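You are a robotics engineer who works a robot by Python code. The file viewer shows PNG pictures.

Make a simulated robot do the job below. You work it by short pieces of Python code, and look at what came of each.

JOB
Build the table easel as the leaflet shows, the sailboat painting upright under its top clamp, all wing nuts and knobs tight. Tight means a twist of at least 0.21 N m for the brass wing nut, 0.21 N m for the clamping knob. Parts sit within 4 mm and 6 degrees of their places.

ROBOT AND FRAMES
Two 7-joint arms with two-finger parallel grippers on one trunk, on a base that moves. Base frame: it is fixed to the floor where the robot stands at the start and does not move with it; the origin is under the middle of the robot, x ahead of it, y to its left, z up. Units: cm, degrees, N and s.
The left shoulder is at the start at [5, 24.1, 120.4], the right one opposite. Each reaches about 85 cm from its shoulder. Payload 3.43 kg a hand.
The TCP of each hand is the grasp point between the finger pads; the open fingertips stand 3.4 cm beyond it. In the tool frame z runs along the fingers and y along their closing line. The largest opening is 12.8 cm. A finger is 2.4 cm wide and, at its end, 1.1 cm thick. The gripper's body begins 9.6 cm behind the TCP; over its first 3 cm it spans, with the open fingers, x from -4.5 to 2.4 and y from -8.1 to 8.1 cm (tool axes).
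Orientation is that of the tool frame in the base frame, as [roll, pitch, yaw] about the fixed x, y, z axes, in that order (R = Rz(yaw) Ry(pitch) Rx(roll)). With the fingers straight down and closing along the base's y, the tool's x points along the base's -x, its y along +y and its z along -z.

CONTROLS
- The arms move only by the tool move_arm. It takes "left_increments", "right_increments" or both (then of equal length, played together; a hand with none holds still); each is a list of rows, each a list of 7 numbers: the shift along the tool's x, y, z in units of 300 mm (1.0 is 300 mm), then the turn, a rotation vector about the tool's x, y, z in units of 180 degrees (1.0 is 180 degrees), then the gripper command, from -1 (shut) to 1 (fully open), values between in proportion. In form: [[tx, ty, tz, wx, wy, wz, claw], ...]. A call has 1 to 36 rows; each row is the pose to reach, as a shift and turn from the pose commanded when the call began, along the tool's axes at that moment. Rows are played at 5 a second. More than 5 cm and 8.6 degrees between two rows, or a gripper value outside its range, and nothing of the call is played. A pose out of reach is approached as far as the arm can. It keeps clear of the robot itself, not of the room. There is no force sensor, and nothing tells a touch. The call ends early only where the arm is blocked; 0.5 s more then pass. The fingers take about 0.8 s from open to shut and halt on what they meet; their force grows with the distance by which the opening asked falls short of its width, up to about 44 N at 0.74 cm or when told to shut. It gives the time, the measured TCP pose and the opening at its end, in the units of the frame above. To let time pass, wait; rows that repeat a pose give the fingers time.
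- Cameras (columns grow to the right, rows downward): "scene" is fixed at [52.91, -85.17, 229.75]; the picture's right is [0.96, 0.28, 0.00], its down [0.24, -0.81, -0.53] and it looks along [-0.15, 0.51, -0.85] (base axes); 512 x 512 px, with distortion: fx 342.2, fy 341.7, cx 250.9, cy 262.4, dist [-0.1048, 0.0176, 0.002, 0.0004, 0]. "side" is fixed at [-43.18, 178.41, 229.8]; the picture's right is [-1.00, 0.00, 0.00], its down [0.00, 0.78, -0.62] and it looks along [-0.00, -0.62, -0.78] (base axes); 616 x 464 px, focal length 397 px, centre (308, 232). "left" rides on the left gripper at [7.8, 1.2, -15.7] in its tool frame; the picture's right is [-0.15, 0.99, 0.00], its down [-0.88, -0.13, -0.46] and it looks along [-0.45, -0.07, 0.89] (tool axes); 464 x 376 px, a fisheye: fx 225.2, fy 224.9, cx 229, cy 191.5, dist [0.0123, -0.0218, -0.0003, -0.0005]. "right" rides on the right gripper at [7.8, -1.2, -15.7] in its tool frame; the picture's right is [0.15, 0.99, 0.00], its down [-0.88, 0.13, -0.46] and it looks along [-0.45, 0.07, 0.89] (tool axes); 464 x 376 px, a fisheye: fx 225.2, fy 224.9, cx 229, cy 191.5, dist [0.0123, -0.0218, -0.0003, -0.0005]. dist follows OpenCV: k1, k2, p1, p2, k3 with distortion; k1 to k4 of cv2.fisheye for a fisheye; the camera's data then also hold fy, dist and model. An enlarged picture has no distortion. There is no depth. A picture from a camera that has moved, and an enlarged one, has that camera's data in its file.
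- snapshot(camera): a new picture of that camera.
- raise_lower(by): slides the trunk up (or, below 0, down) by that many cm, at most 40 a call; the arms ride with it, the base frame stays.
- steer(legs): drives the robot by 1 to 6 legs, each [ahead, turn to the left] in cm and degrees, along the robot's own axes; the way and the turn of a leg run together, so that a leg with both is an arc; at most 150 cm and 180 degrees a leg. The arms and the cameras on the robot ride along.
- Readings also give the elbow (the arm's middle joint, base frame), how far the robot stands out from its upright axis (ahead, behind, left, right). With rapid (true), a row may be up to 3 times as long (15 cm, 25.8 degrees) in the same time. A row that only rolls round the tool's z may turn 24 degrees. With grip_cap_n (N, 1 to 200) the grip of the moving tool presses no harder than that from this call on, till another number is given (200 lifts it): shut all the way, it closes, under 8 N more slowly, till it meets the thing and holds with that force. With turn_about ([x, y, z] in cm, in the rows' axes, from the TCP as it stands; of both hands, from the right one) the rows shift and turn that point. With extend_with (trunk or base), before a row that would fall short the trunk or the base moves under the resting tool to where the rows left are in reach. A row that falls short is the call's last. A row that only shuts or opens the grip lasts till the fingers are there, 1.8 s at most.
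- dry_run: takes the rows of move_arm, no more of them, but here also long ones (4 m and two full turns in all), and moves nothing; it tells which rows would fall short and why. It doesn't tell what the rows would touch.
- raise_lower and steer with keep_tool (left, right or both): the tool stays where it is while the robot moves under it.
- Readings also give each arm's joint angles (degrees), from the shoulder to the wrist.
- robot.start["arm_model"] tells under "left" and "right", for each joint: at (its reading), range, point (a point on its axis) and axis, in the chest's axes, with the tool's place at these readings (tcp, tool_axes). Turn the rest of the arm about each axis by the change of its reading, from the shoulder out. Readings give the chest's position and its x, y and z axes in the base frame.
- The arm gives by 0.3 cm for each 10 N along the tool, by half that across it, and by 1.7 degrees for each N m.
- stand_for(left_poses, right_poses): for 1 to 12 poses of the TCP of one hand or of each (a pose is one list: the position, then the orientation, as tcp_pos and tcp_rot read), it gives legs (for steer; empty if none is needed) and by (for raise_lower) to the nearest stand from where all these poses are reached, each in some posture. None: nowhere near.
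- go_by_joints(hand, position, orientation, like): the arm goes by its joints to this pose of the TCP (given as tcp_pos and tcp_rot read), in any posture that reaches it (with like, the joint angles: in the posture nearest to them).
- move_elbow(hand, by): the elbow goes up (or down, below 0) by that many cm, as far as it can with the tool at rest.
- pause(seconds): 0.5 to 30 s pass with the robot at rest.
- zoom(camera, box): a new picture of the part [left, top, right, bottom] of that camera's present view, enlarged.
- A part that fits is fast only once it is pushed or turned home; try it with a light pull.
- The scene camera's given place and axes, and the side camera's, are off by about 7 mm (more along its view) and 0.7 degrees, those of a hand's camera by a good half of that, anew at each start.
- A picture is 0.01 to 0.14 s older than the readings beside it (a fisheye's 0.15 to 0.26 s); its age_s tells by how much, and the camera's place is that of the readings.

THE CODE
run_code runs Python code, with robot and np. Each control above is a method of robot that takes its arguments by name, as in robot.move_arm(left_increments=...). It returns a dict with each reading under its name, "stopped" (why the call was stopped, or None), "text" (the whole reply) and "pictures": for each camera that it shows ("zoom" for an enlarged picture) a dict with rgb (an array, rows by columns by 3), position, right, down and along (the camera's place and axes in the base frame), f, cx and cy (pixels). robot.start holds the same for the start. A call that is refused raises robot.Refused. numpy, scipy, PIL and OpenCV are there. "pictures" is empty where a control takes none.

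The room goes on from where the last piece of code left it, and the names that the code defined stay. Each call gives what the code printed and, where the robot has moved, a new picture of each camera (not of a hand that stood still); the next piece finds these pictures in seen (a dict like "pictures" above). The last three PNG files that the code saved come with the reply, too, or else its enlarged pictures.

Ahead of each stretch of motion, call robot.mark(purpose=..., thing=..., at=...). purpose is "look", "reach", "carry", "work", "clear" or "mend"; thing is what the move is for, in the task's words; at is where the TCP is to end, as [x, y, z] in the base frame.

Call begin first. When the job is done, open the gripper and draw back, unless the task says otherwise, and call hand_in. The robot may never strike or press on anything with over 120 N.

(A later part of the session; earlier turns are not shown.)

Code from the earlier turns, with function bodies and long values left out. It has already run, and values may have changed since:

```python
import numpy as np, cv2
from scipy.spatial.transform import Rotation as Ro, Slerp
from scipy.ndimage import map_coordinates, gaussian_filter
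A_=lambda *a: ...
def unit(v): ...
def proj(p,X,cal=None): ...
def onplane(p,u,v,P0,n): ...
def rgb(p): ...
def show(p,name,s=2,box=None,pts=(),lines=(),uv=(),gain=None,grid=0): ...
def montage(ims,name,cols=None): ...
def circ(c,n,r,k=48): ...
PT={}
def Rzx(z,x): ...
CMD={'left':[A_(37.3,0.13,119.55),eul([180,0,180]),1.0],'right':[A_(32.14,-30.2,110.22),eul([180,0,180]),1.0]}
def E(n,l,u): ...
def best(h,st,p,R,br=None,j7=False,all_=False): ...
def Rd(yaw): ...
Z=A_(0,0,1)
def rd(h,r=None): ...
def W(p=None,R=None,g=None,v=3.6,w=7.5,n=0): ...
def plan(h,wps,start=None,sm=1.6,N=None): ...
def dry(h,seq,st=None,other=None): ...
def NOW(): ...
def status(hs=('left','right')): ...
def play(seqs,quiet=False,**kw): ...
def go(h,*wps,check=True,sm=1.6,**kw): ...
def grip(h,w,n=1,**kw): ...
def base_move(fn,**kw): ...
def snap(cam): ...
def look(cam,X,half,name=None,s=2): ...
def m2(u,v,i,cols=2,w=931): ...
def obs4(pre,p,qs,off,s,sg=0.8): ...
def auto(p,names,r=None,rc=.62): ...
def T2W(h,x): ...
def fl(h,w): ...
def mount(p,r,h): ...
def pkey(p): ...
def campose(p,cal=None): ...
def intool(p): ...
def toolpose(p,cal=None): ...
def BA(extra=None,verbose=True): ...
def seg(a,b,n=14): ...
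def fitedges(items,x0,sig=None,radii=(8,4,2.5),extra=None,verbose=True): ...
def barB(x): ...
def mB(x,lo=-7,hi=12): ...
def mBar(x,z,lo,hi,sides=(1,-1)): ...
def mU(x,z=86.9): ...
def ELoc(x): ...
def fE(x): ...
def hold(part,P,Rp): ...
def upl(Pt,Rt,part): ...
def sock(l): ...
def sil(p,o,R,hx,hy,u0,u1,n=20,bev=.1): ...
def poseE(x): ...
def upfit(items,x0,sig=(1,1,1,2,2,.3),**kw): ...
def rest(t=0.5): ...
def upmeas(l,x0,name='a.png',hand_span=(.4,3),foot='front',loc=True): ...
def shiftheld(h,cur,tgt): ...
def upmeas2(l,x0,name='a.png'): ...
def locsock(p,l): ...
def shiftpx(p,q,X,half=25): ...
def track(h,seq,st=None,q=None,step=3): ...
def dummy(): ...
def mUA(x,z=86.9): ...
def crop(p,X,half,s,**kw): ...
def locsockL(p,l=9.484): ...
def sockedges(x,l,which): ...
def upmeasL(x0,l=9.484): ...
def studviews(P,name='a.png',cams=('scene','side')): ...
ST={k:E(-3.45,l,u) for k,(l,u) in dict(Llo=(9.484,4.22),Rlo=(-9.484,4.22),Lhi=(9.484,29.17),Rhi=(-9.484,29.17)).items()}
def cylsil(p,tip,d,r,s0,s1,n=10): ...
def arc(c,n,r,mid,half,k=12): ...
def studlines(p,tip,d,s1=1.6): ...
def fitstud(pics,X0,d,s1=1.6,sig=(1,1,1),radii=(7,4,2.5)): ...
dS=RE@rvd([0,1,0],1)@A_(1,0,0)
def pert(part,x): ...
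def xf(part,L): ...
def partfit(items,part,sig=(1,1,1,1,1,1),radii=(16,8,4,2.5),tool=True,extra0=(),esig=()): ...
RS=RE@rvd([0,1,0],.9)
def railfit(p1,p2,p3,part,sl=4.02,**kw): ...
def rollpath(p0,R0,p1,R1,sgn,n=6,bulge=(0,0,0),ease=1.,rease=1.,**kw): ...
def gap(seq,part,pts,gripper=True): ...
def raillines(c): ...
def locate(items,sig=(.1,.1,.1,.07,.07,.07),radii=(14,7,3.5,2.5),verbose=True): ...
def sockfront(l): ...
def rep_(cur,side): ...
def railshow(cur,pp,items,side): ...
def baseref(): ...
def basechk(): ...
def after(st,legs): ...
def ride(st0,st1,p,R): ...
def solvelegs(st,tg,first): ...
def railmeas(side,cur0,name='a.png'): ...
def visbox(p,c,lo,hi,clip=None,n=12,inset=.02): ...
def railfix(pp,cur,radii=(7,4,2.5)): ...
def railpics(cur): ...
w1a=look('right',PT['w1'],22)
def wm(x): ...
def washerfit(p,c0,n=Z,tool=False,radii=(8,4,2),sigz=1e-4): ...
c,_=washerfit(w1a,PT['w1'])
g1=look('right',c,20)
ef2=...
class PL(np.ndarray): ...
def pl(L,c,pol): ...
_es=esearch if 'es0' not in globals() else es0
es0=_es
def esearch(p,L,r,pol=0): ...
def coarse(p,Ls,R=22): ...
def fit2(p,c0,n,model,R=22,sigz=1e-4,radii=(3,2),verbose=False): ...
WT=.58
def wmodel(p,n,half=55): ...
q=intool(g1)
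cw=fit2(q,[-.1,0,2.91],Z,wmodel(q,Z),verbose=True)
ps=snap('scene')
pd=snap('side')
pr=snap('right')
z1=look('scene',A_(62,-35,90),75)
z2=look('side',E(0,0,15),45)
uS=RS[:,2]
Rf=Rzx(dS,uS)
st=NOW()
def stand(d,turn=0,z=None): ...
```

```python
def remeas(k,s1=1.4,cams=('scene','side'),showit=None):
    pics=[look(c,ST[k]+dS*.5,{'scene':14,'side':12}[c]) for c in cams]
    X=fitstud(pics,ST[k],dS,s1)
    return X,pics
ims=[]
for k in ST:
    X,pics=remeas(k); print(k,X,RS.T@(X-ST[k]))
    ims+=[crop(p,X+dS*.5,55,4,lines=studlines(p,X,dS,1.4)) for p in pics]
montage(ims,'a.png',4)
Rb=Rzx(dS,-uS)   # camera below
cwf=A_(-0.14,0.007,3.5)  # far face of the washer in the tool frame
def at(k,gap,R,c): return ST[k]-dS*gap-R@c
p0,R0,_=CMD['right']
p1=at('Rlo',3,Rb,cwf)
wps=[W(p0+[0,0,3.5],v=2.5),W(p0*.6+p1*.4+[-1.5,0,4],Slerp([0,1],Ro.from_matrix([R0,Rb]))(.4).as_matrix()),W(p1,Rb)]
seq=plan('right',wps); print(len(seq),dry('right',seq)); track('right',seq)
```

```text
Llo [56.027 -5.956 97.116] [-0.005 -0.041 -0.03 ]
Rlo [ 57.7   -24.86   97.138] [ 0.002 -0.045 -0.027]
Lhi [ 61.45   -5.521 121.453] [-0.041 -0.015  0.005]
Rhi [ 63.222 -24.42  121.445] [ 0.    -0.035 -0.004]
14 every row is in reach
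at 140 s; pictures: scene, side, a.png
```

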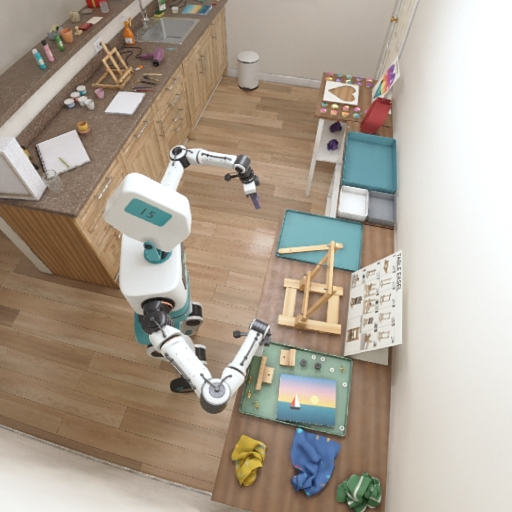

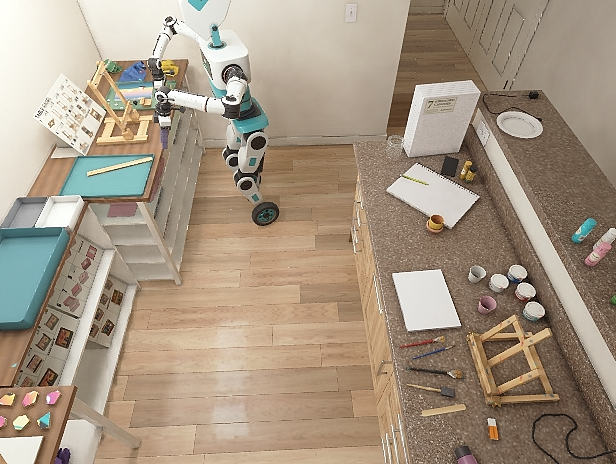

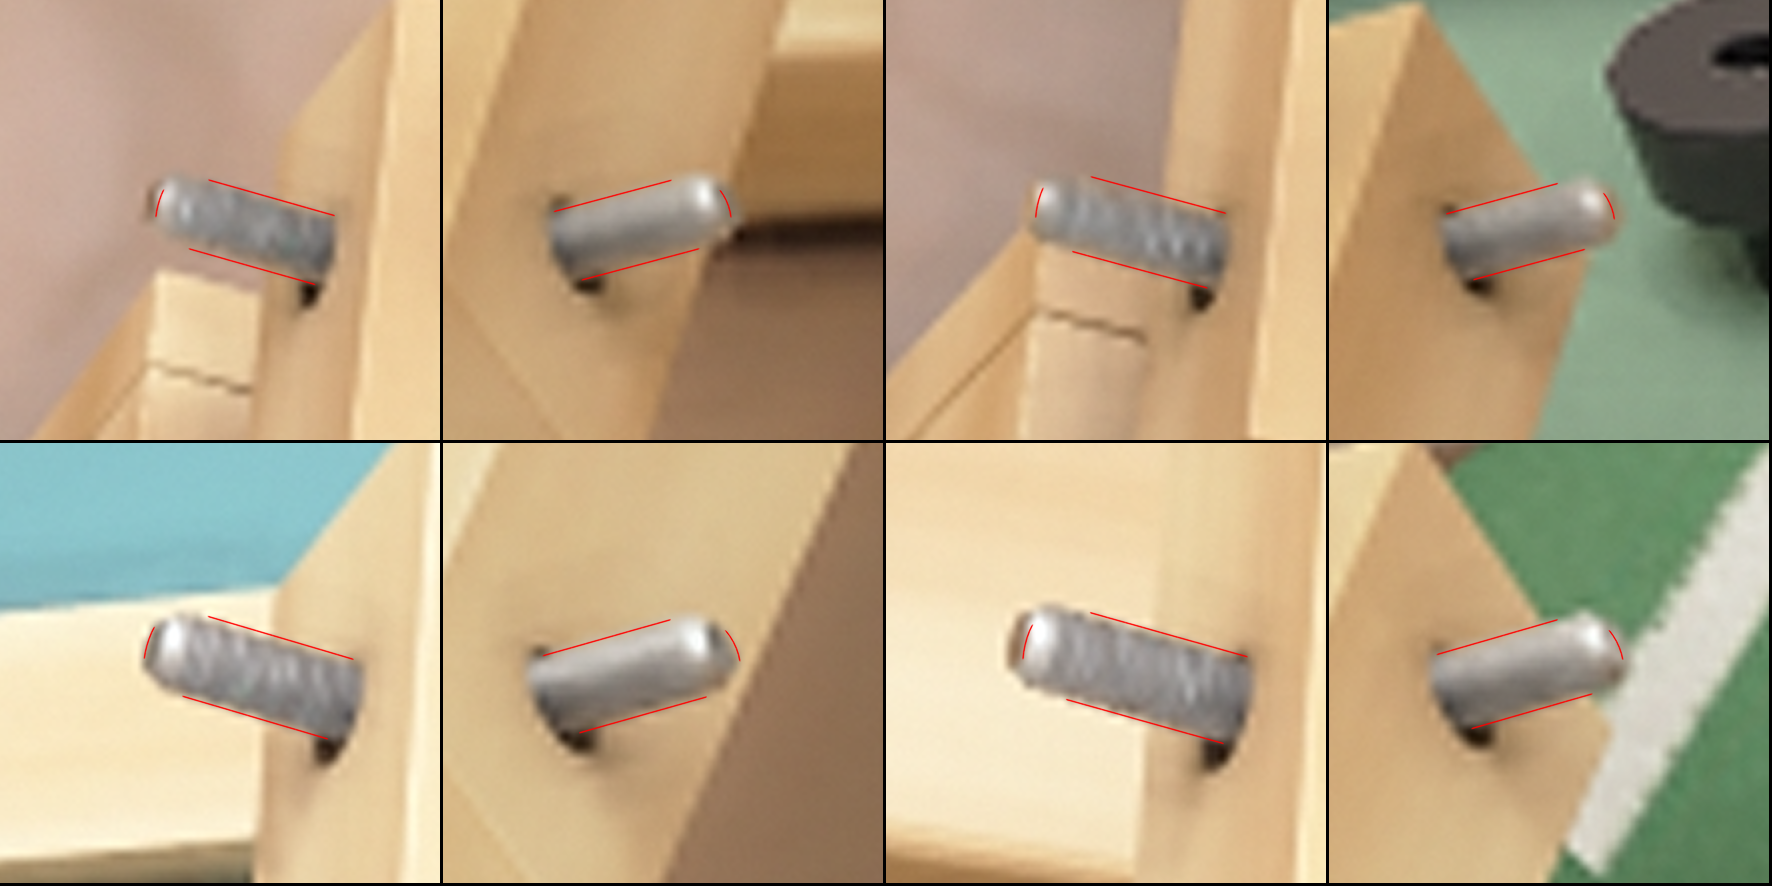

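```python
tr=track('right',seq); print(tr)
robot.mark(purpose='carry',thing='washer',at=[float(v) for v in p1])
play({'right':seq}); rest()
def views(X,hh=30,name='a.png',s=3,half=90,lines=None):
    pp=[look('right',X,hh),look('scene',X,14),look('side',X,12)]
    montage([crop(p,X,(180 if i==0 else half),(1.65 if i==0 else 3.3),lines=(lines(p) if lines else ())) for i,p in enumerate(pp)],name); return pp
pp=views(ST['Rlo']-dS*1.2,half=90)
```

```text
[[  98.429   60.706 -114.085  117.455   85.883  -73.287   75.473    0.012]
 [ 100.556   61.159 -113.023  118.676   87.087  -75.328   75.959    0.   ]
 [ 102.48    60.646 -112.352  121.805   84.142  -76.198   80.219    0.   ]
 [ 103.629   58.733 -112.397  126.004   77.228  -76.475   87.728    0.002]
 [ 104.302   55.946 -112.622  129.637   69.878  -77.827   95.5      0.002]
 [ 104.5     52.348 -113.027  132.499   62.521  -80.38   103.056    0.003]
 [ 103.918   48.064 -113.931  134.089   54.877  -83.706  109.913    0.003]
 [ 102.556   43.365 -115.492  134.245   46.908  -87.507  115.81     0.003]
 [ 100.855   38.437 -117.447  133.321   39.246  -91.838  120.768    0.002]
 [  99.021   33.433 -119.681  131.392   32.142  -96.414  124.785    0.002]
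 [  97.146   28.486 -122.128  128.456   25.653 -100.876  127.933    0.002]
 [  95.278   23.685 -124.707  124.539   19.796 -104.959  130.354    0.002]
 [  93.743   19.862 -126.885  120.591   15.43  -107.931  131.918    0.001]
 [  93.129   18.37  -127.761  118.836   13.802 -109.005  132.455    0.   ]]
right t 143.0 pos [ 51.29 -25.35  98.6 ] err(tool) [-0.092  0.043 -0.09 ] [-0.13 -0.    0.25] w 1.6 q [  93   18 -128  119   14 -109  132] chest z 120.25
at 143 s; pictures: scene, right, side, a.png
```

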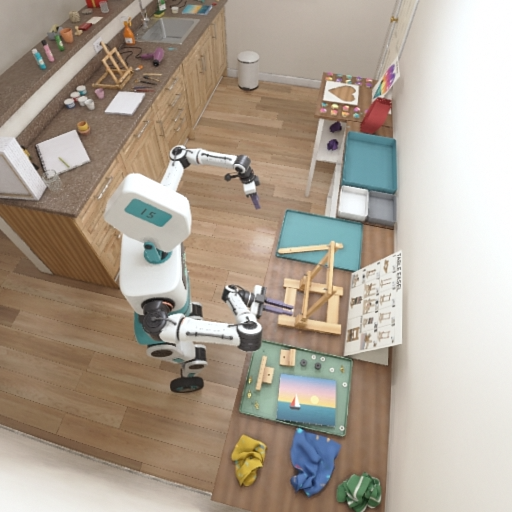

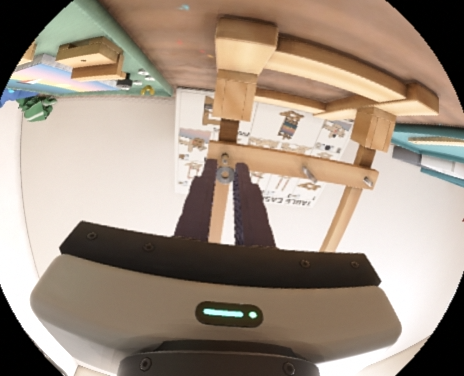

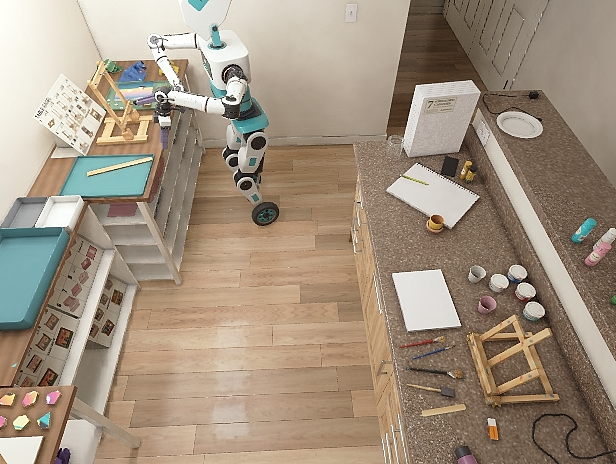

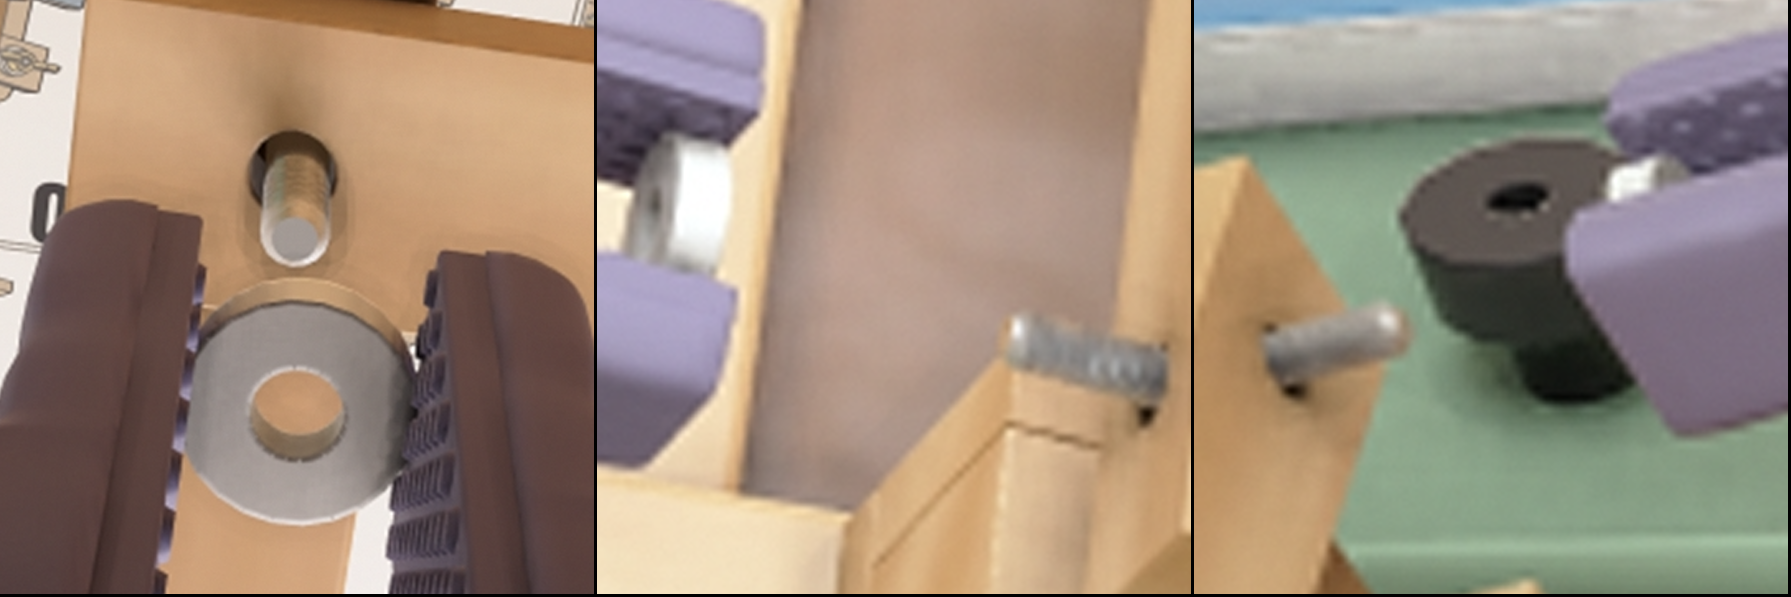

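```python
open('ws.py','w').write('''
def ringmodel(p,c,n,ro,ri,t,parts='oiOI',ho=52):
    """near face centre c, axis n (away from the hand); edges of a thick ring"""
    o=campose(p)[0]; s=unit((o-c)-n*((o-c)@n)); L=[]
    if 'o' in parts: L+=[arc(c,n,ro,-s,ho,14),arc(c,n,ro,s,ho,14)]
    if 'i' in parts: L+=[arc(c,n,ri,-s,85,14),arc(c,n,ri,s,85,14)]
    if 'O' in parts: L+=[arc(c+n*t,n,ro,s,40,12)]
    if 'I' in parts: L+=[arc(c+n*t,n,ri,-s,40,8)]
    return L
def studhand(p,X,d,s1=1.2):
    o=campose(p)[0]; s=unit((o-X)-d*((o-X)@d))
    return [arc(X,d,.195,s,85,10),arc(X,d,.195,-s,85,10),arc(X+d*.1,d,.3,-s,80,12)]+list(cylsil(p,X,d,.3,.2,s1,8))
''')
exec(open('ws.py').read())
ph=intool(pp[0]); pT,RT=CMD['right'][:2]
def axis(a,b): return unit([a,b,1])
mod=lambda x: ringmodel(ph,x[:3],axis(x[3],x[4]),x[5],x[6],x[7])
x=fitedges([(ph,mod)],[*cw,0,0,.89,.345,.58],sig=[1,1,.001,.1,.1,.1,.1,.1],radii=(8,4,2.5))
dT=RT.T@dS; X0=RT.T@(ST['Rlo']-pT); print(X0)
Xt=fit2(ph,X0,Z,lambda c:studhand(ph,c,dT),R=18,verbose=True); print(Xt)
c=(Xt+x[:3])/2
montage([crop(ph,c,130,4,lines=mod(x)+studhand(ph,Xt,dT))],'a.png')
```

```text
fit [-0.119 -0.003  2.91  -0.028  0.026  0.881  0.363  0.576] sd [0.002 0.003 0.001 0.023 0.008 0.006 0.003 0.037] n 76 / 76 mad 0.21
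[-0.14   0.007  6.5  ]
fit [-0.006 -0.003  0.   ] sd [0.004 0.003 0.   ] n 48 / 48 mad 0.3
[ 0.019 -0.085  6.5  ]
at 143 s; pictures: a.png
```

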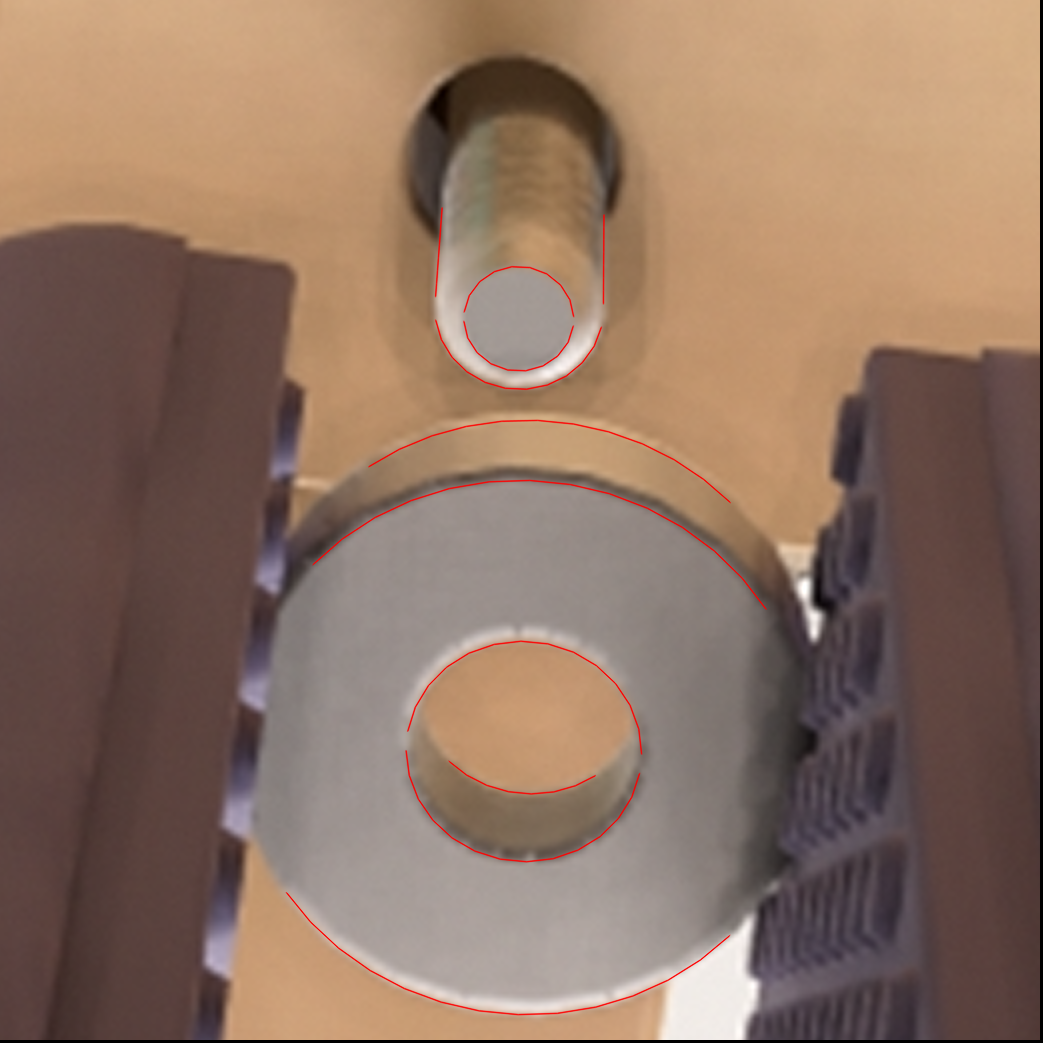

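```python
def onray(ph,X,z): o=campose(ph)[0]; return o+(X-o)*(z-o[2])/(X[2]-o[2])
def ringside(p,C,n,ro=.9,t=.58,hw=38):
    o=campose(p)[0]; v=unit(o-C); s=unit(v-n*(v@n))
    up=unit(np.cross(n,RT[:,1])); up*=np.sign(up@s); m=unit(up+s)
    return [arc(C+n*.03,n,ro-.01,m,hw,12),arc(C+n*(t-.03),n,ro,m,hw,12)]
cW=A_(-.107,-.003,2.91)
Xs=fitstud(pp[1:],ST['Rlo'],dS,1.4); print(Xs,RS.T@(Xs-ST['Rlo']))
Cw=lambda z: Xs-RT@(onray(ph,Xt,z)-cW)
z=fitedges([(pp[1],lambda x:ringside(pp[1],Cw(x[0]),RT[:,2]))],[6.5],radii=(8,4,2.5))[0]
print(z,onray(ph,Xt,z))
L=lambda p:[circ(Cw(z),RT[:,2],.9),circ(Cw(z)+RT[:,2]*.58,RT[:,2],.9),circ(Cw(z),RT[:,2],.36)]+studlines(p,Xs,dS,1.4)
montage([crop(p,Xs-dS*1.5,100,5,lines=L(p)) for p in pp[1:2]]+[crop(p,Xs-dS*1.5,90,5,lines=L(p)) for p in pp[2:]],'a.png')
```

```text
[ 57.699 -24.865  97.137] [ 0.001 -0.05  -0.027]
fit [6.634] sd [0.006] n 22 / 24 mad 0.38
6.634435305237023 [-0.028 -0.081  6.634]
at 143 s; pictures: none, as the robot has not moved
```

```python
montage([crop(p,Xs-dS*1.5,100,4.5,lines=L(p)) for p in pp[1:2]]+[crop(p,Xs-dS*1.5,90,5,lines=L(p)) for p in pp[2:]],'a.png')
print(rd('right')[0],CMD['right'][0], RT.T@(Xs-rd('right')[0]), RT.T@(Xs-toolpose(pp[0])[0]))
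```

```text
[ 51.3  -25.37  98.6 ] [ 51.361 -25.387  98.49 ] [-0.019 -0.065  6.584] [ 0.012 -0.082  6.351]
at 143 s; pictures: a.png
```

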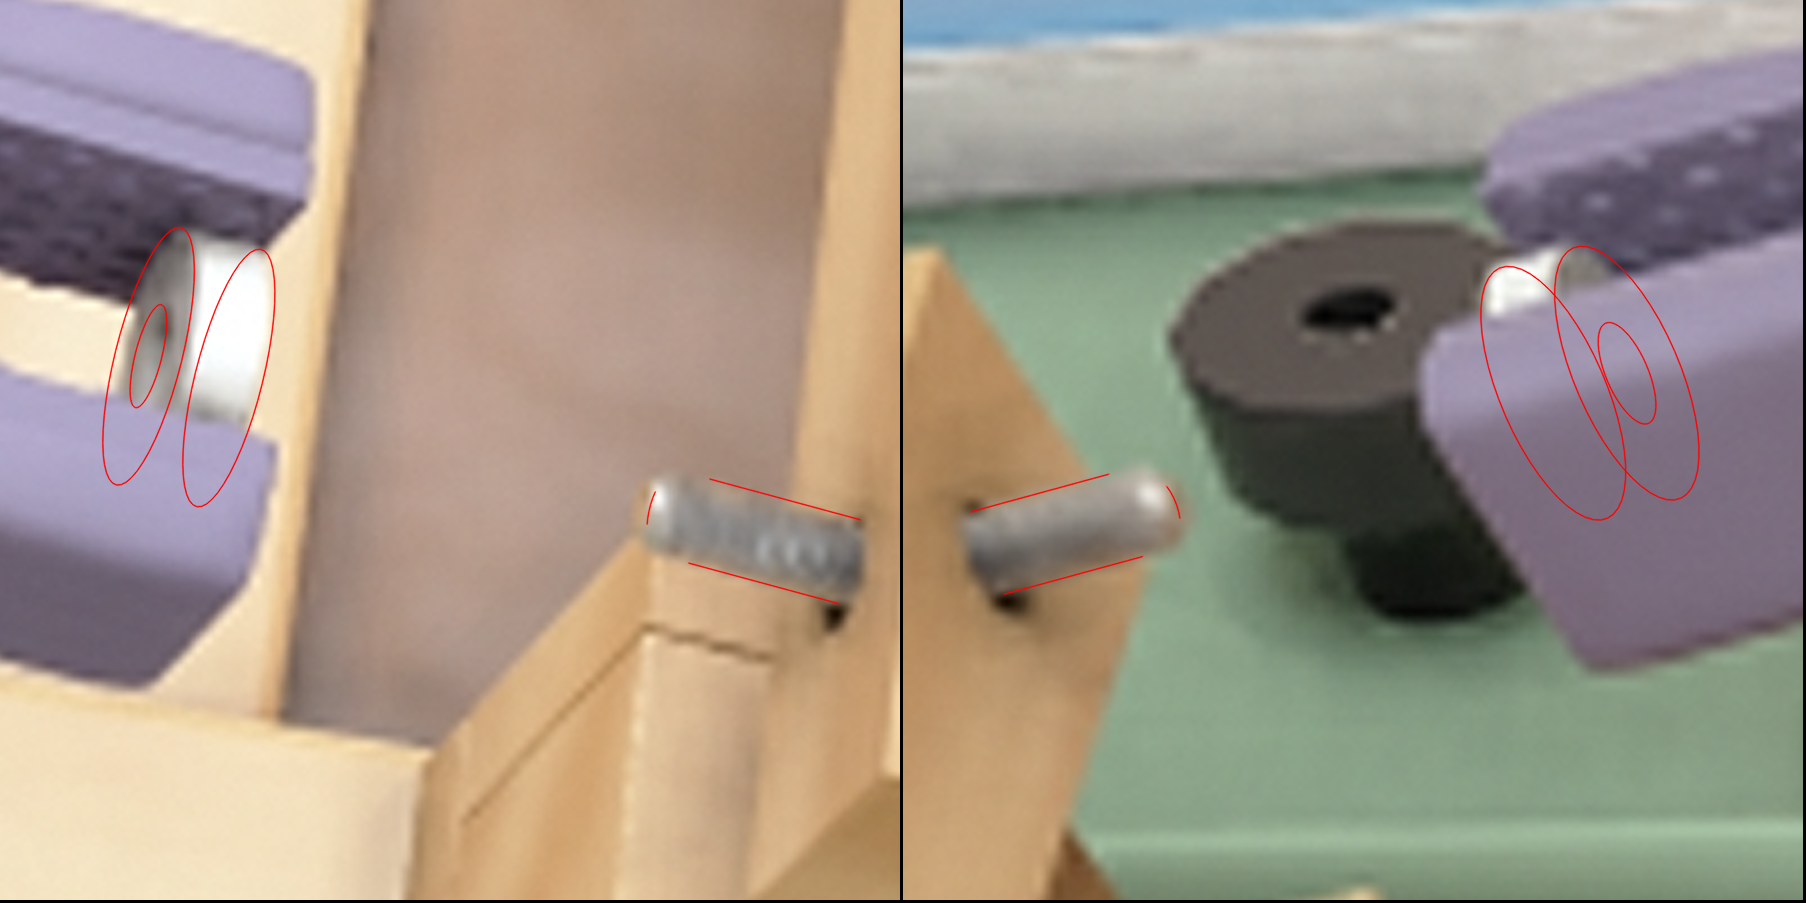

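```python
Xtool=onray(ph,Xt,z); d=Xtool-A_(cW[0],cW[1],3.49+.25); print(d)
p2=pT+RT@d
robot.mark(purpose='carry',thing='washer',at=[float(v) for v in p2])
go('right',W(p2,v=1.2)); rest()
pp=views(ST['Rlo'],half=70)
print(RT.T@(Xs-rd('right')[0]))
ph=intool(pp[0]); Xe=A_(cW[0],cW[1],3.74)
montage([crop(ph,Xe,130,3.5,lines=studhand(ph,Xe,dT)+[circ(cW,Z,.36)]),crop(ph,Xe,130,3.5)],'b.png')
```

```text
[ 0.079 -0.078  2.894]
right t 144.7 pos [ 54.14 -25.27  97.81] err(tool) [-0.042 -0.052 -0.034] [0.26 0.1  0.29] w 1.6 q [  93   20 -129  114   13 -103  132] chest z 120.64
[-0.154  0.076  3.659]
at 145 s; pictures: scene, right, side, a.png, b.png
```

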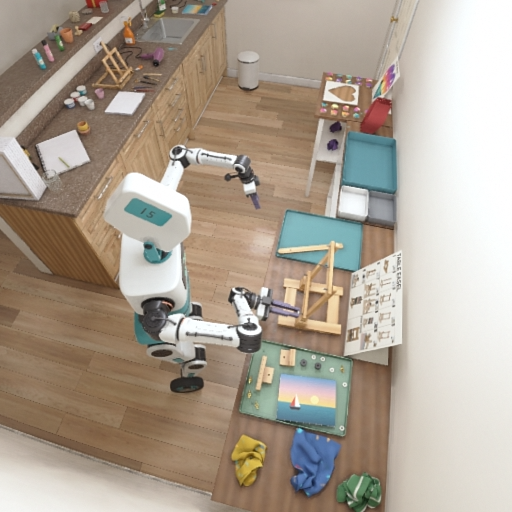

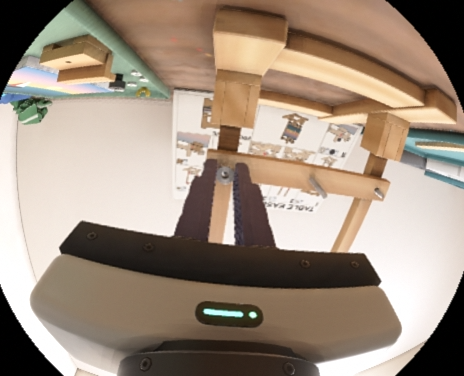

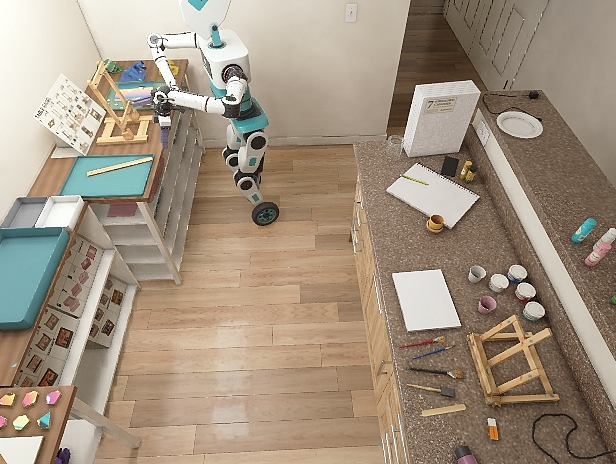

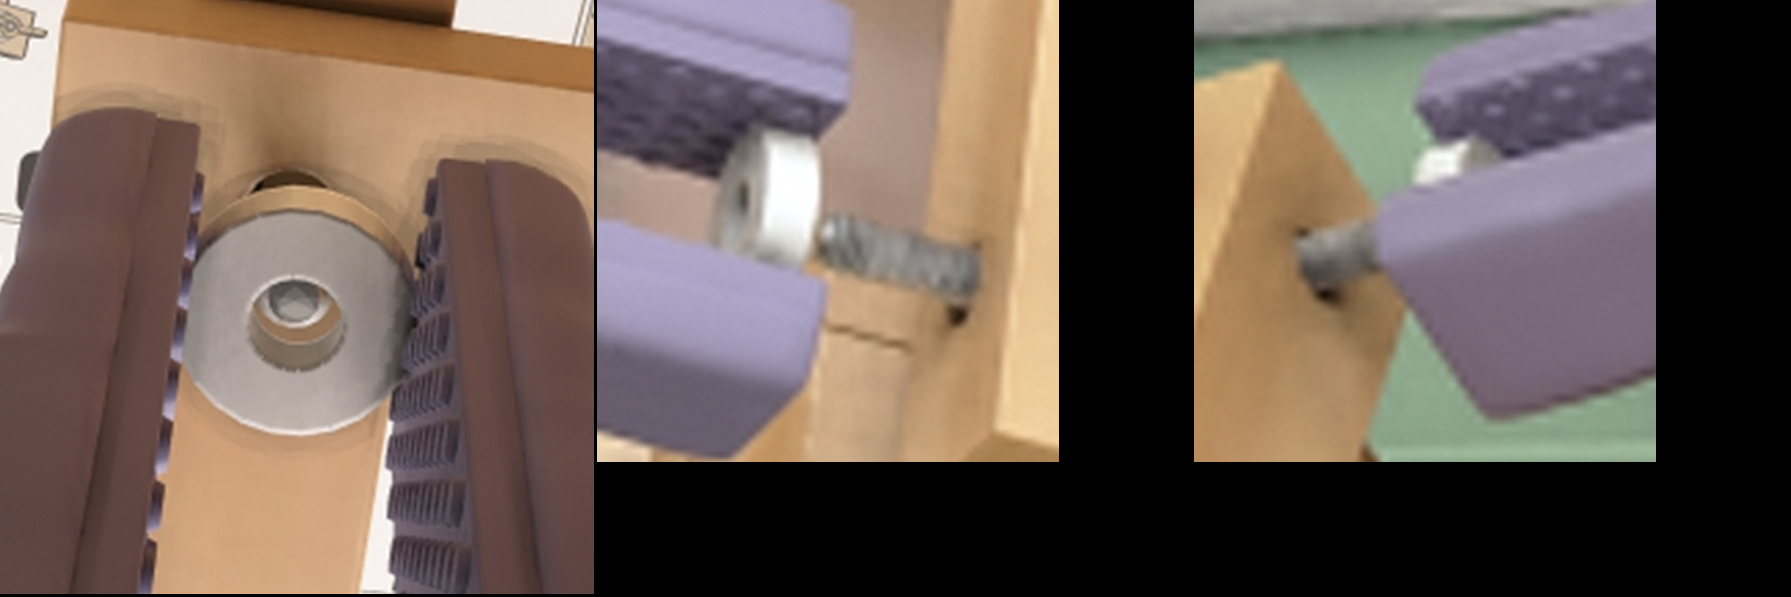

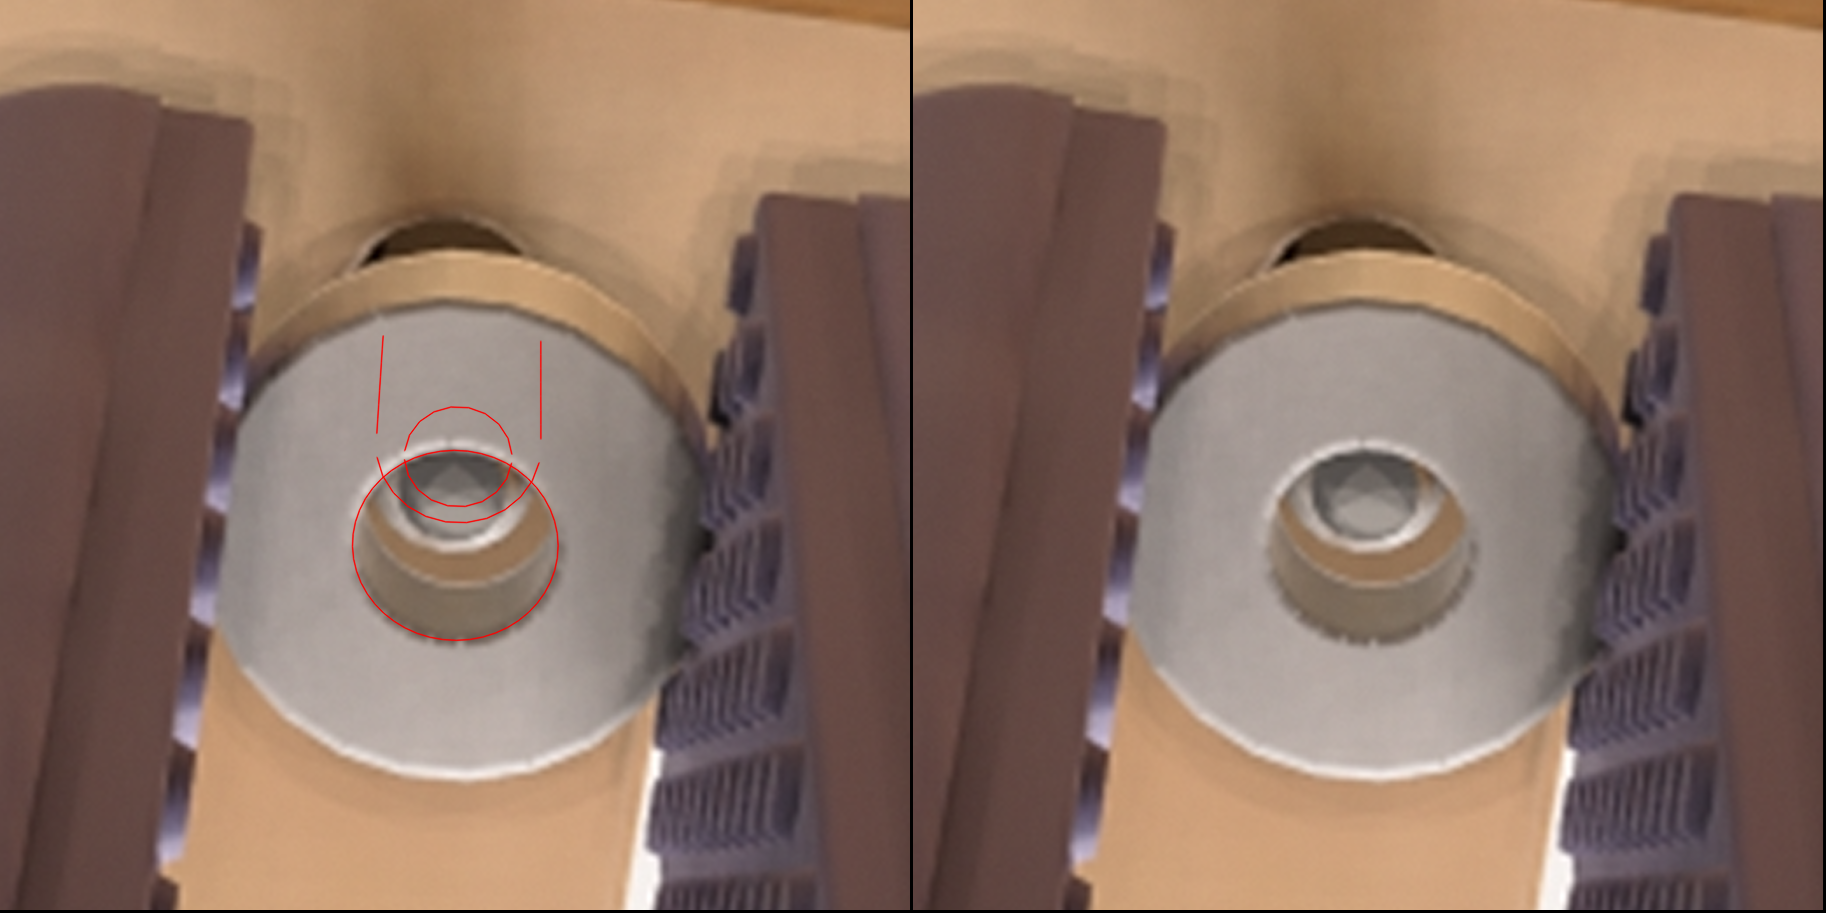

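```python
def studthru(p,X,d):
    o=campose(p)[0]; s=unit((o-X)-d*((o-X)@d))
    return [pl(arc(X,d,.2,-s,80,10),X,1),pl(arc(X+d*.1,d,.3,-s,55,12),X,-1)]
pT,RT=CMD['right'][:2]
Xt=fit2(ph,Xe-[.11,0,0],Z,lambda c:studthru(ph,c,dT),R=0,verbose=True); print(Xt)
z=fitedges([(pp[1],lambda x:ringside(pp[1],Cw(x[0]),RT[:,2]))],[3.7],radii=(6,4,2.5))[0]
print(z,onray(ph,Xt,z))
montage([crop(pp[1],Xs,60,7,lines=L(pp[1])),crop(ph,Xe,90,4.6,lines=studthru(ph,Xt,dT))],'a.png')
```

```text
fit [0.008 0.006 0.   ] sd [0.004 0.005 0.   ] n 22 / 22 mad 0.27
[-0.226 -0.006  3.74 ]
fit [3.824] sd [0.006] n 22 / 24 mad 0.25
3.8239016559824552 [-0.26  -0.002  3.824]
at 145 s; pictures: a.png
```

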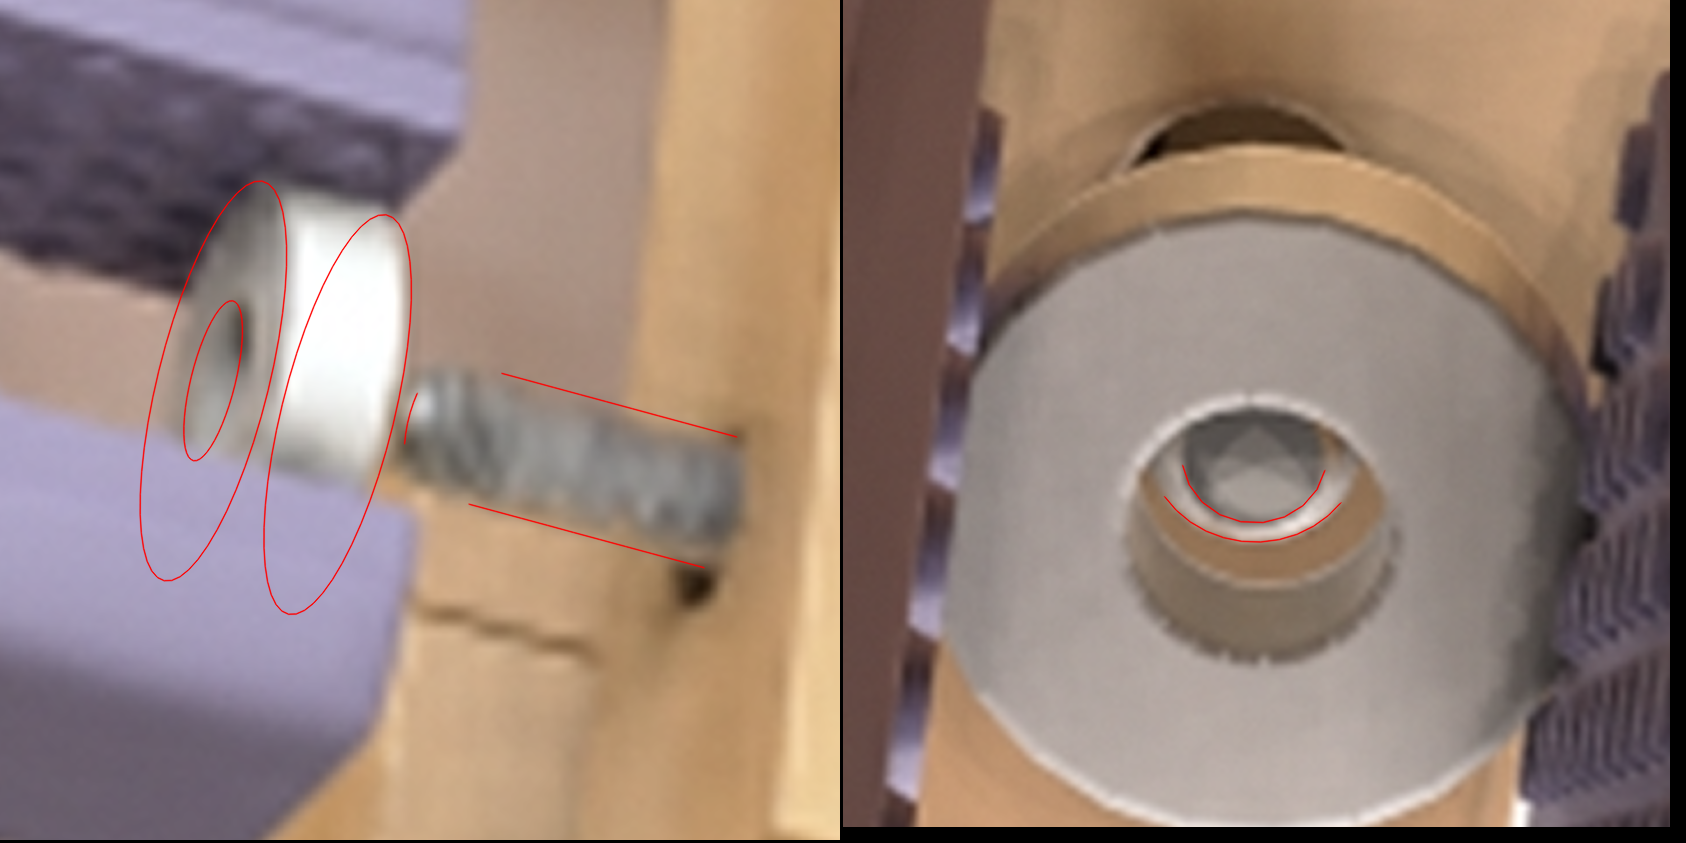

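```python
d=A_(-.15,0,.15); p2=pT+RT@d
go('right',W(p2,n=1)); rest()
def nearmeas(k,z0,name='a.png',cWl=None):
    global pp,ph,Xt,pT,RT,z,dT
    pT,RT=CMD['right'][:2]; dT=RT.T@dS
    pp=[look('right',ST[k],30),look('scene',ST[k],14),look('side',ST[k],12)]; ph=intool(pp[0])
    Xt=fit2(ph,A_(cW[0],cW[1],z0),Z,lambda c:studthru(ph,c,dT),R=14)
    z=fitedges([(pp[1],lambda x:ringside(pp[1],Cw(x[0]),RT[:,2]))],[z0],radii=(6,4,2.5),verbose=False)[0]
    X=onray(ph,Xt,z); print('stud - hole',X-cW-[0,0,.58])
    montage([crop(pp[1],Xs,60,5,lines=L(pp[1])),crop(ph,X,90,3.4,lines=studthru(ph,Xt,dT)+[circ(cW,Z,.36)]),crop(pp[2],Xs,60,5,lines=L(pp[2]))],name)
    return X
X=nearmeas('Rlo',3.67)
```

```text
right t 146.1 pos [ 54.4  -25.21  97.98] err(tool) [-0.117 -0.016  0.035] [-0.14  0.1   0.27] w 1.6 q [  94   20 -129  114   12 -103  132] chest z 120.64
stud - hole [0.041 0.082 0.048]
at 147 s; pictures: scene, right, side, a.png
```

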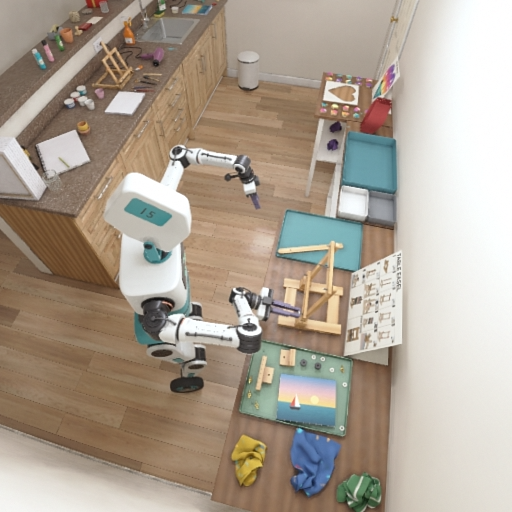

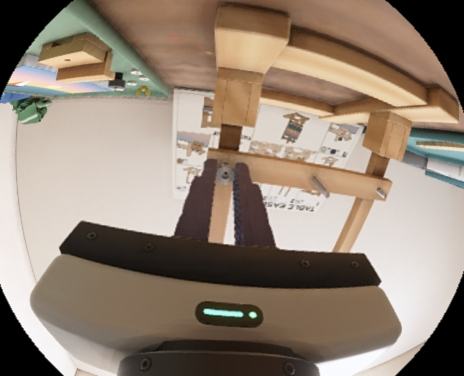

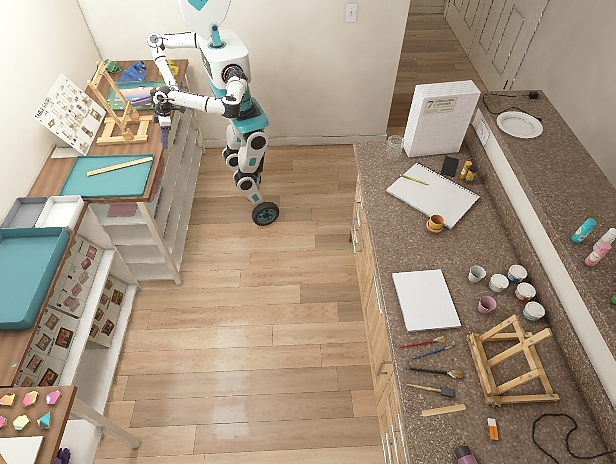

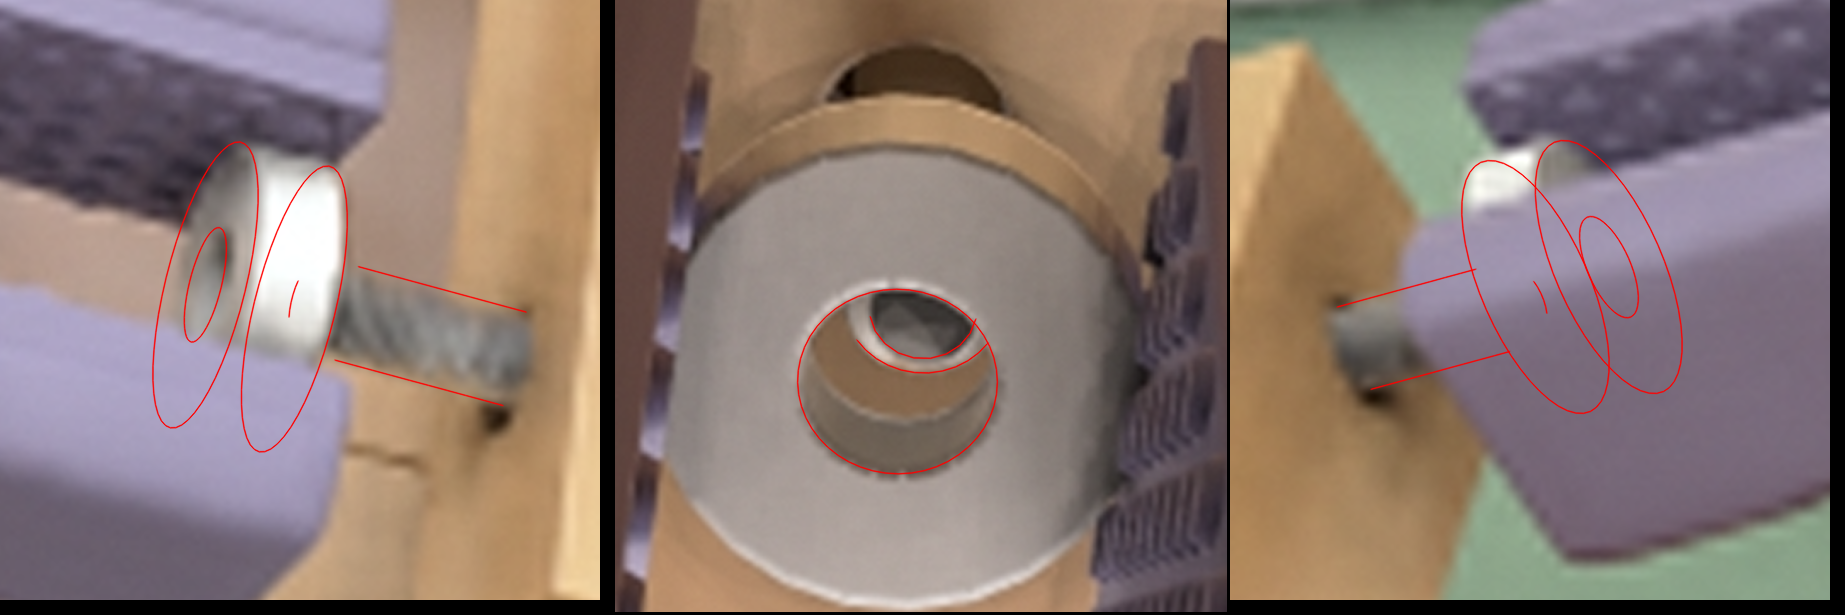

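```python
robot.mark(purpose='work',thing='washer',at=[float(v) for v in pT+RT@A_(.03,.07,1.35)])
go('right',W(pT+RT@A_(.03,.07,.08),n=1),W(pT+RT@A_(.03,.07,.75),v=.25),sm=1); rest()
pp=views(ST['Rlo'],half=60)
print(RS.T@(remeas('Rhi')[0]-ST['Rhi']))
```

```text
right t 147.8 pos [ 55.08 -25.07  97.62] err(tool) [ 0.049 -0.007  0.038] [-0.13  0.2   0.25] w 1.6 q [  93   20 -129  113   12 -101  132] chest z 120.64
[ 0.003  0.044 -0.006]
at 148 s; pictures: scene, right, side, a.png
```

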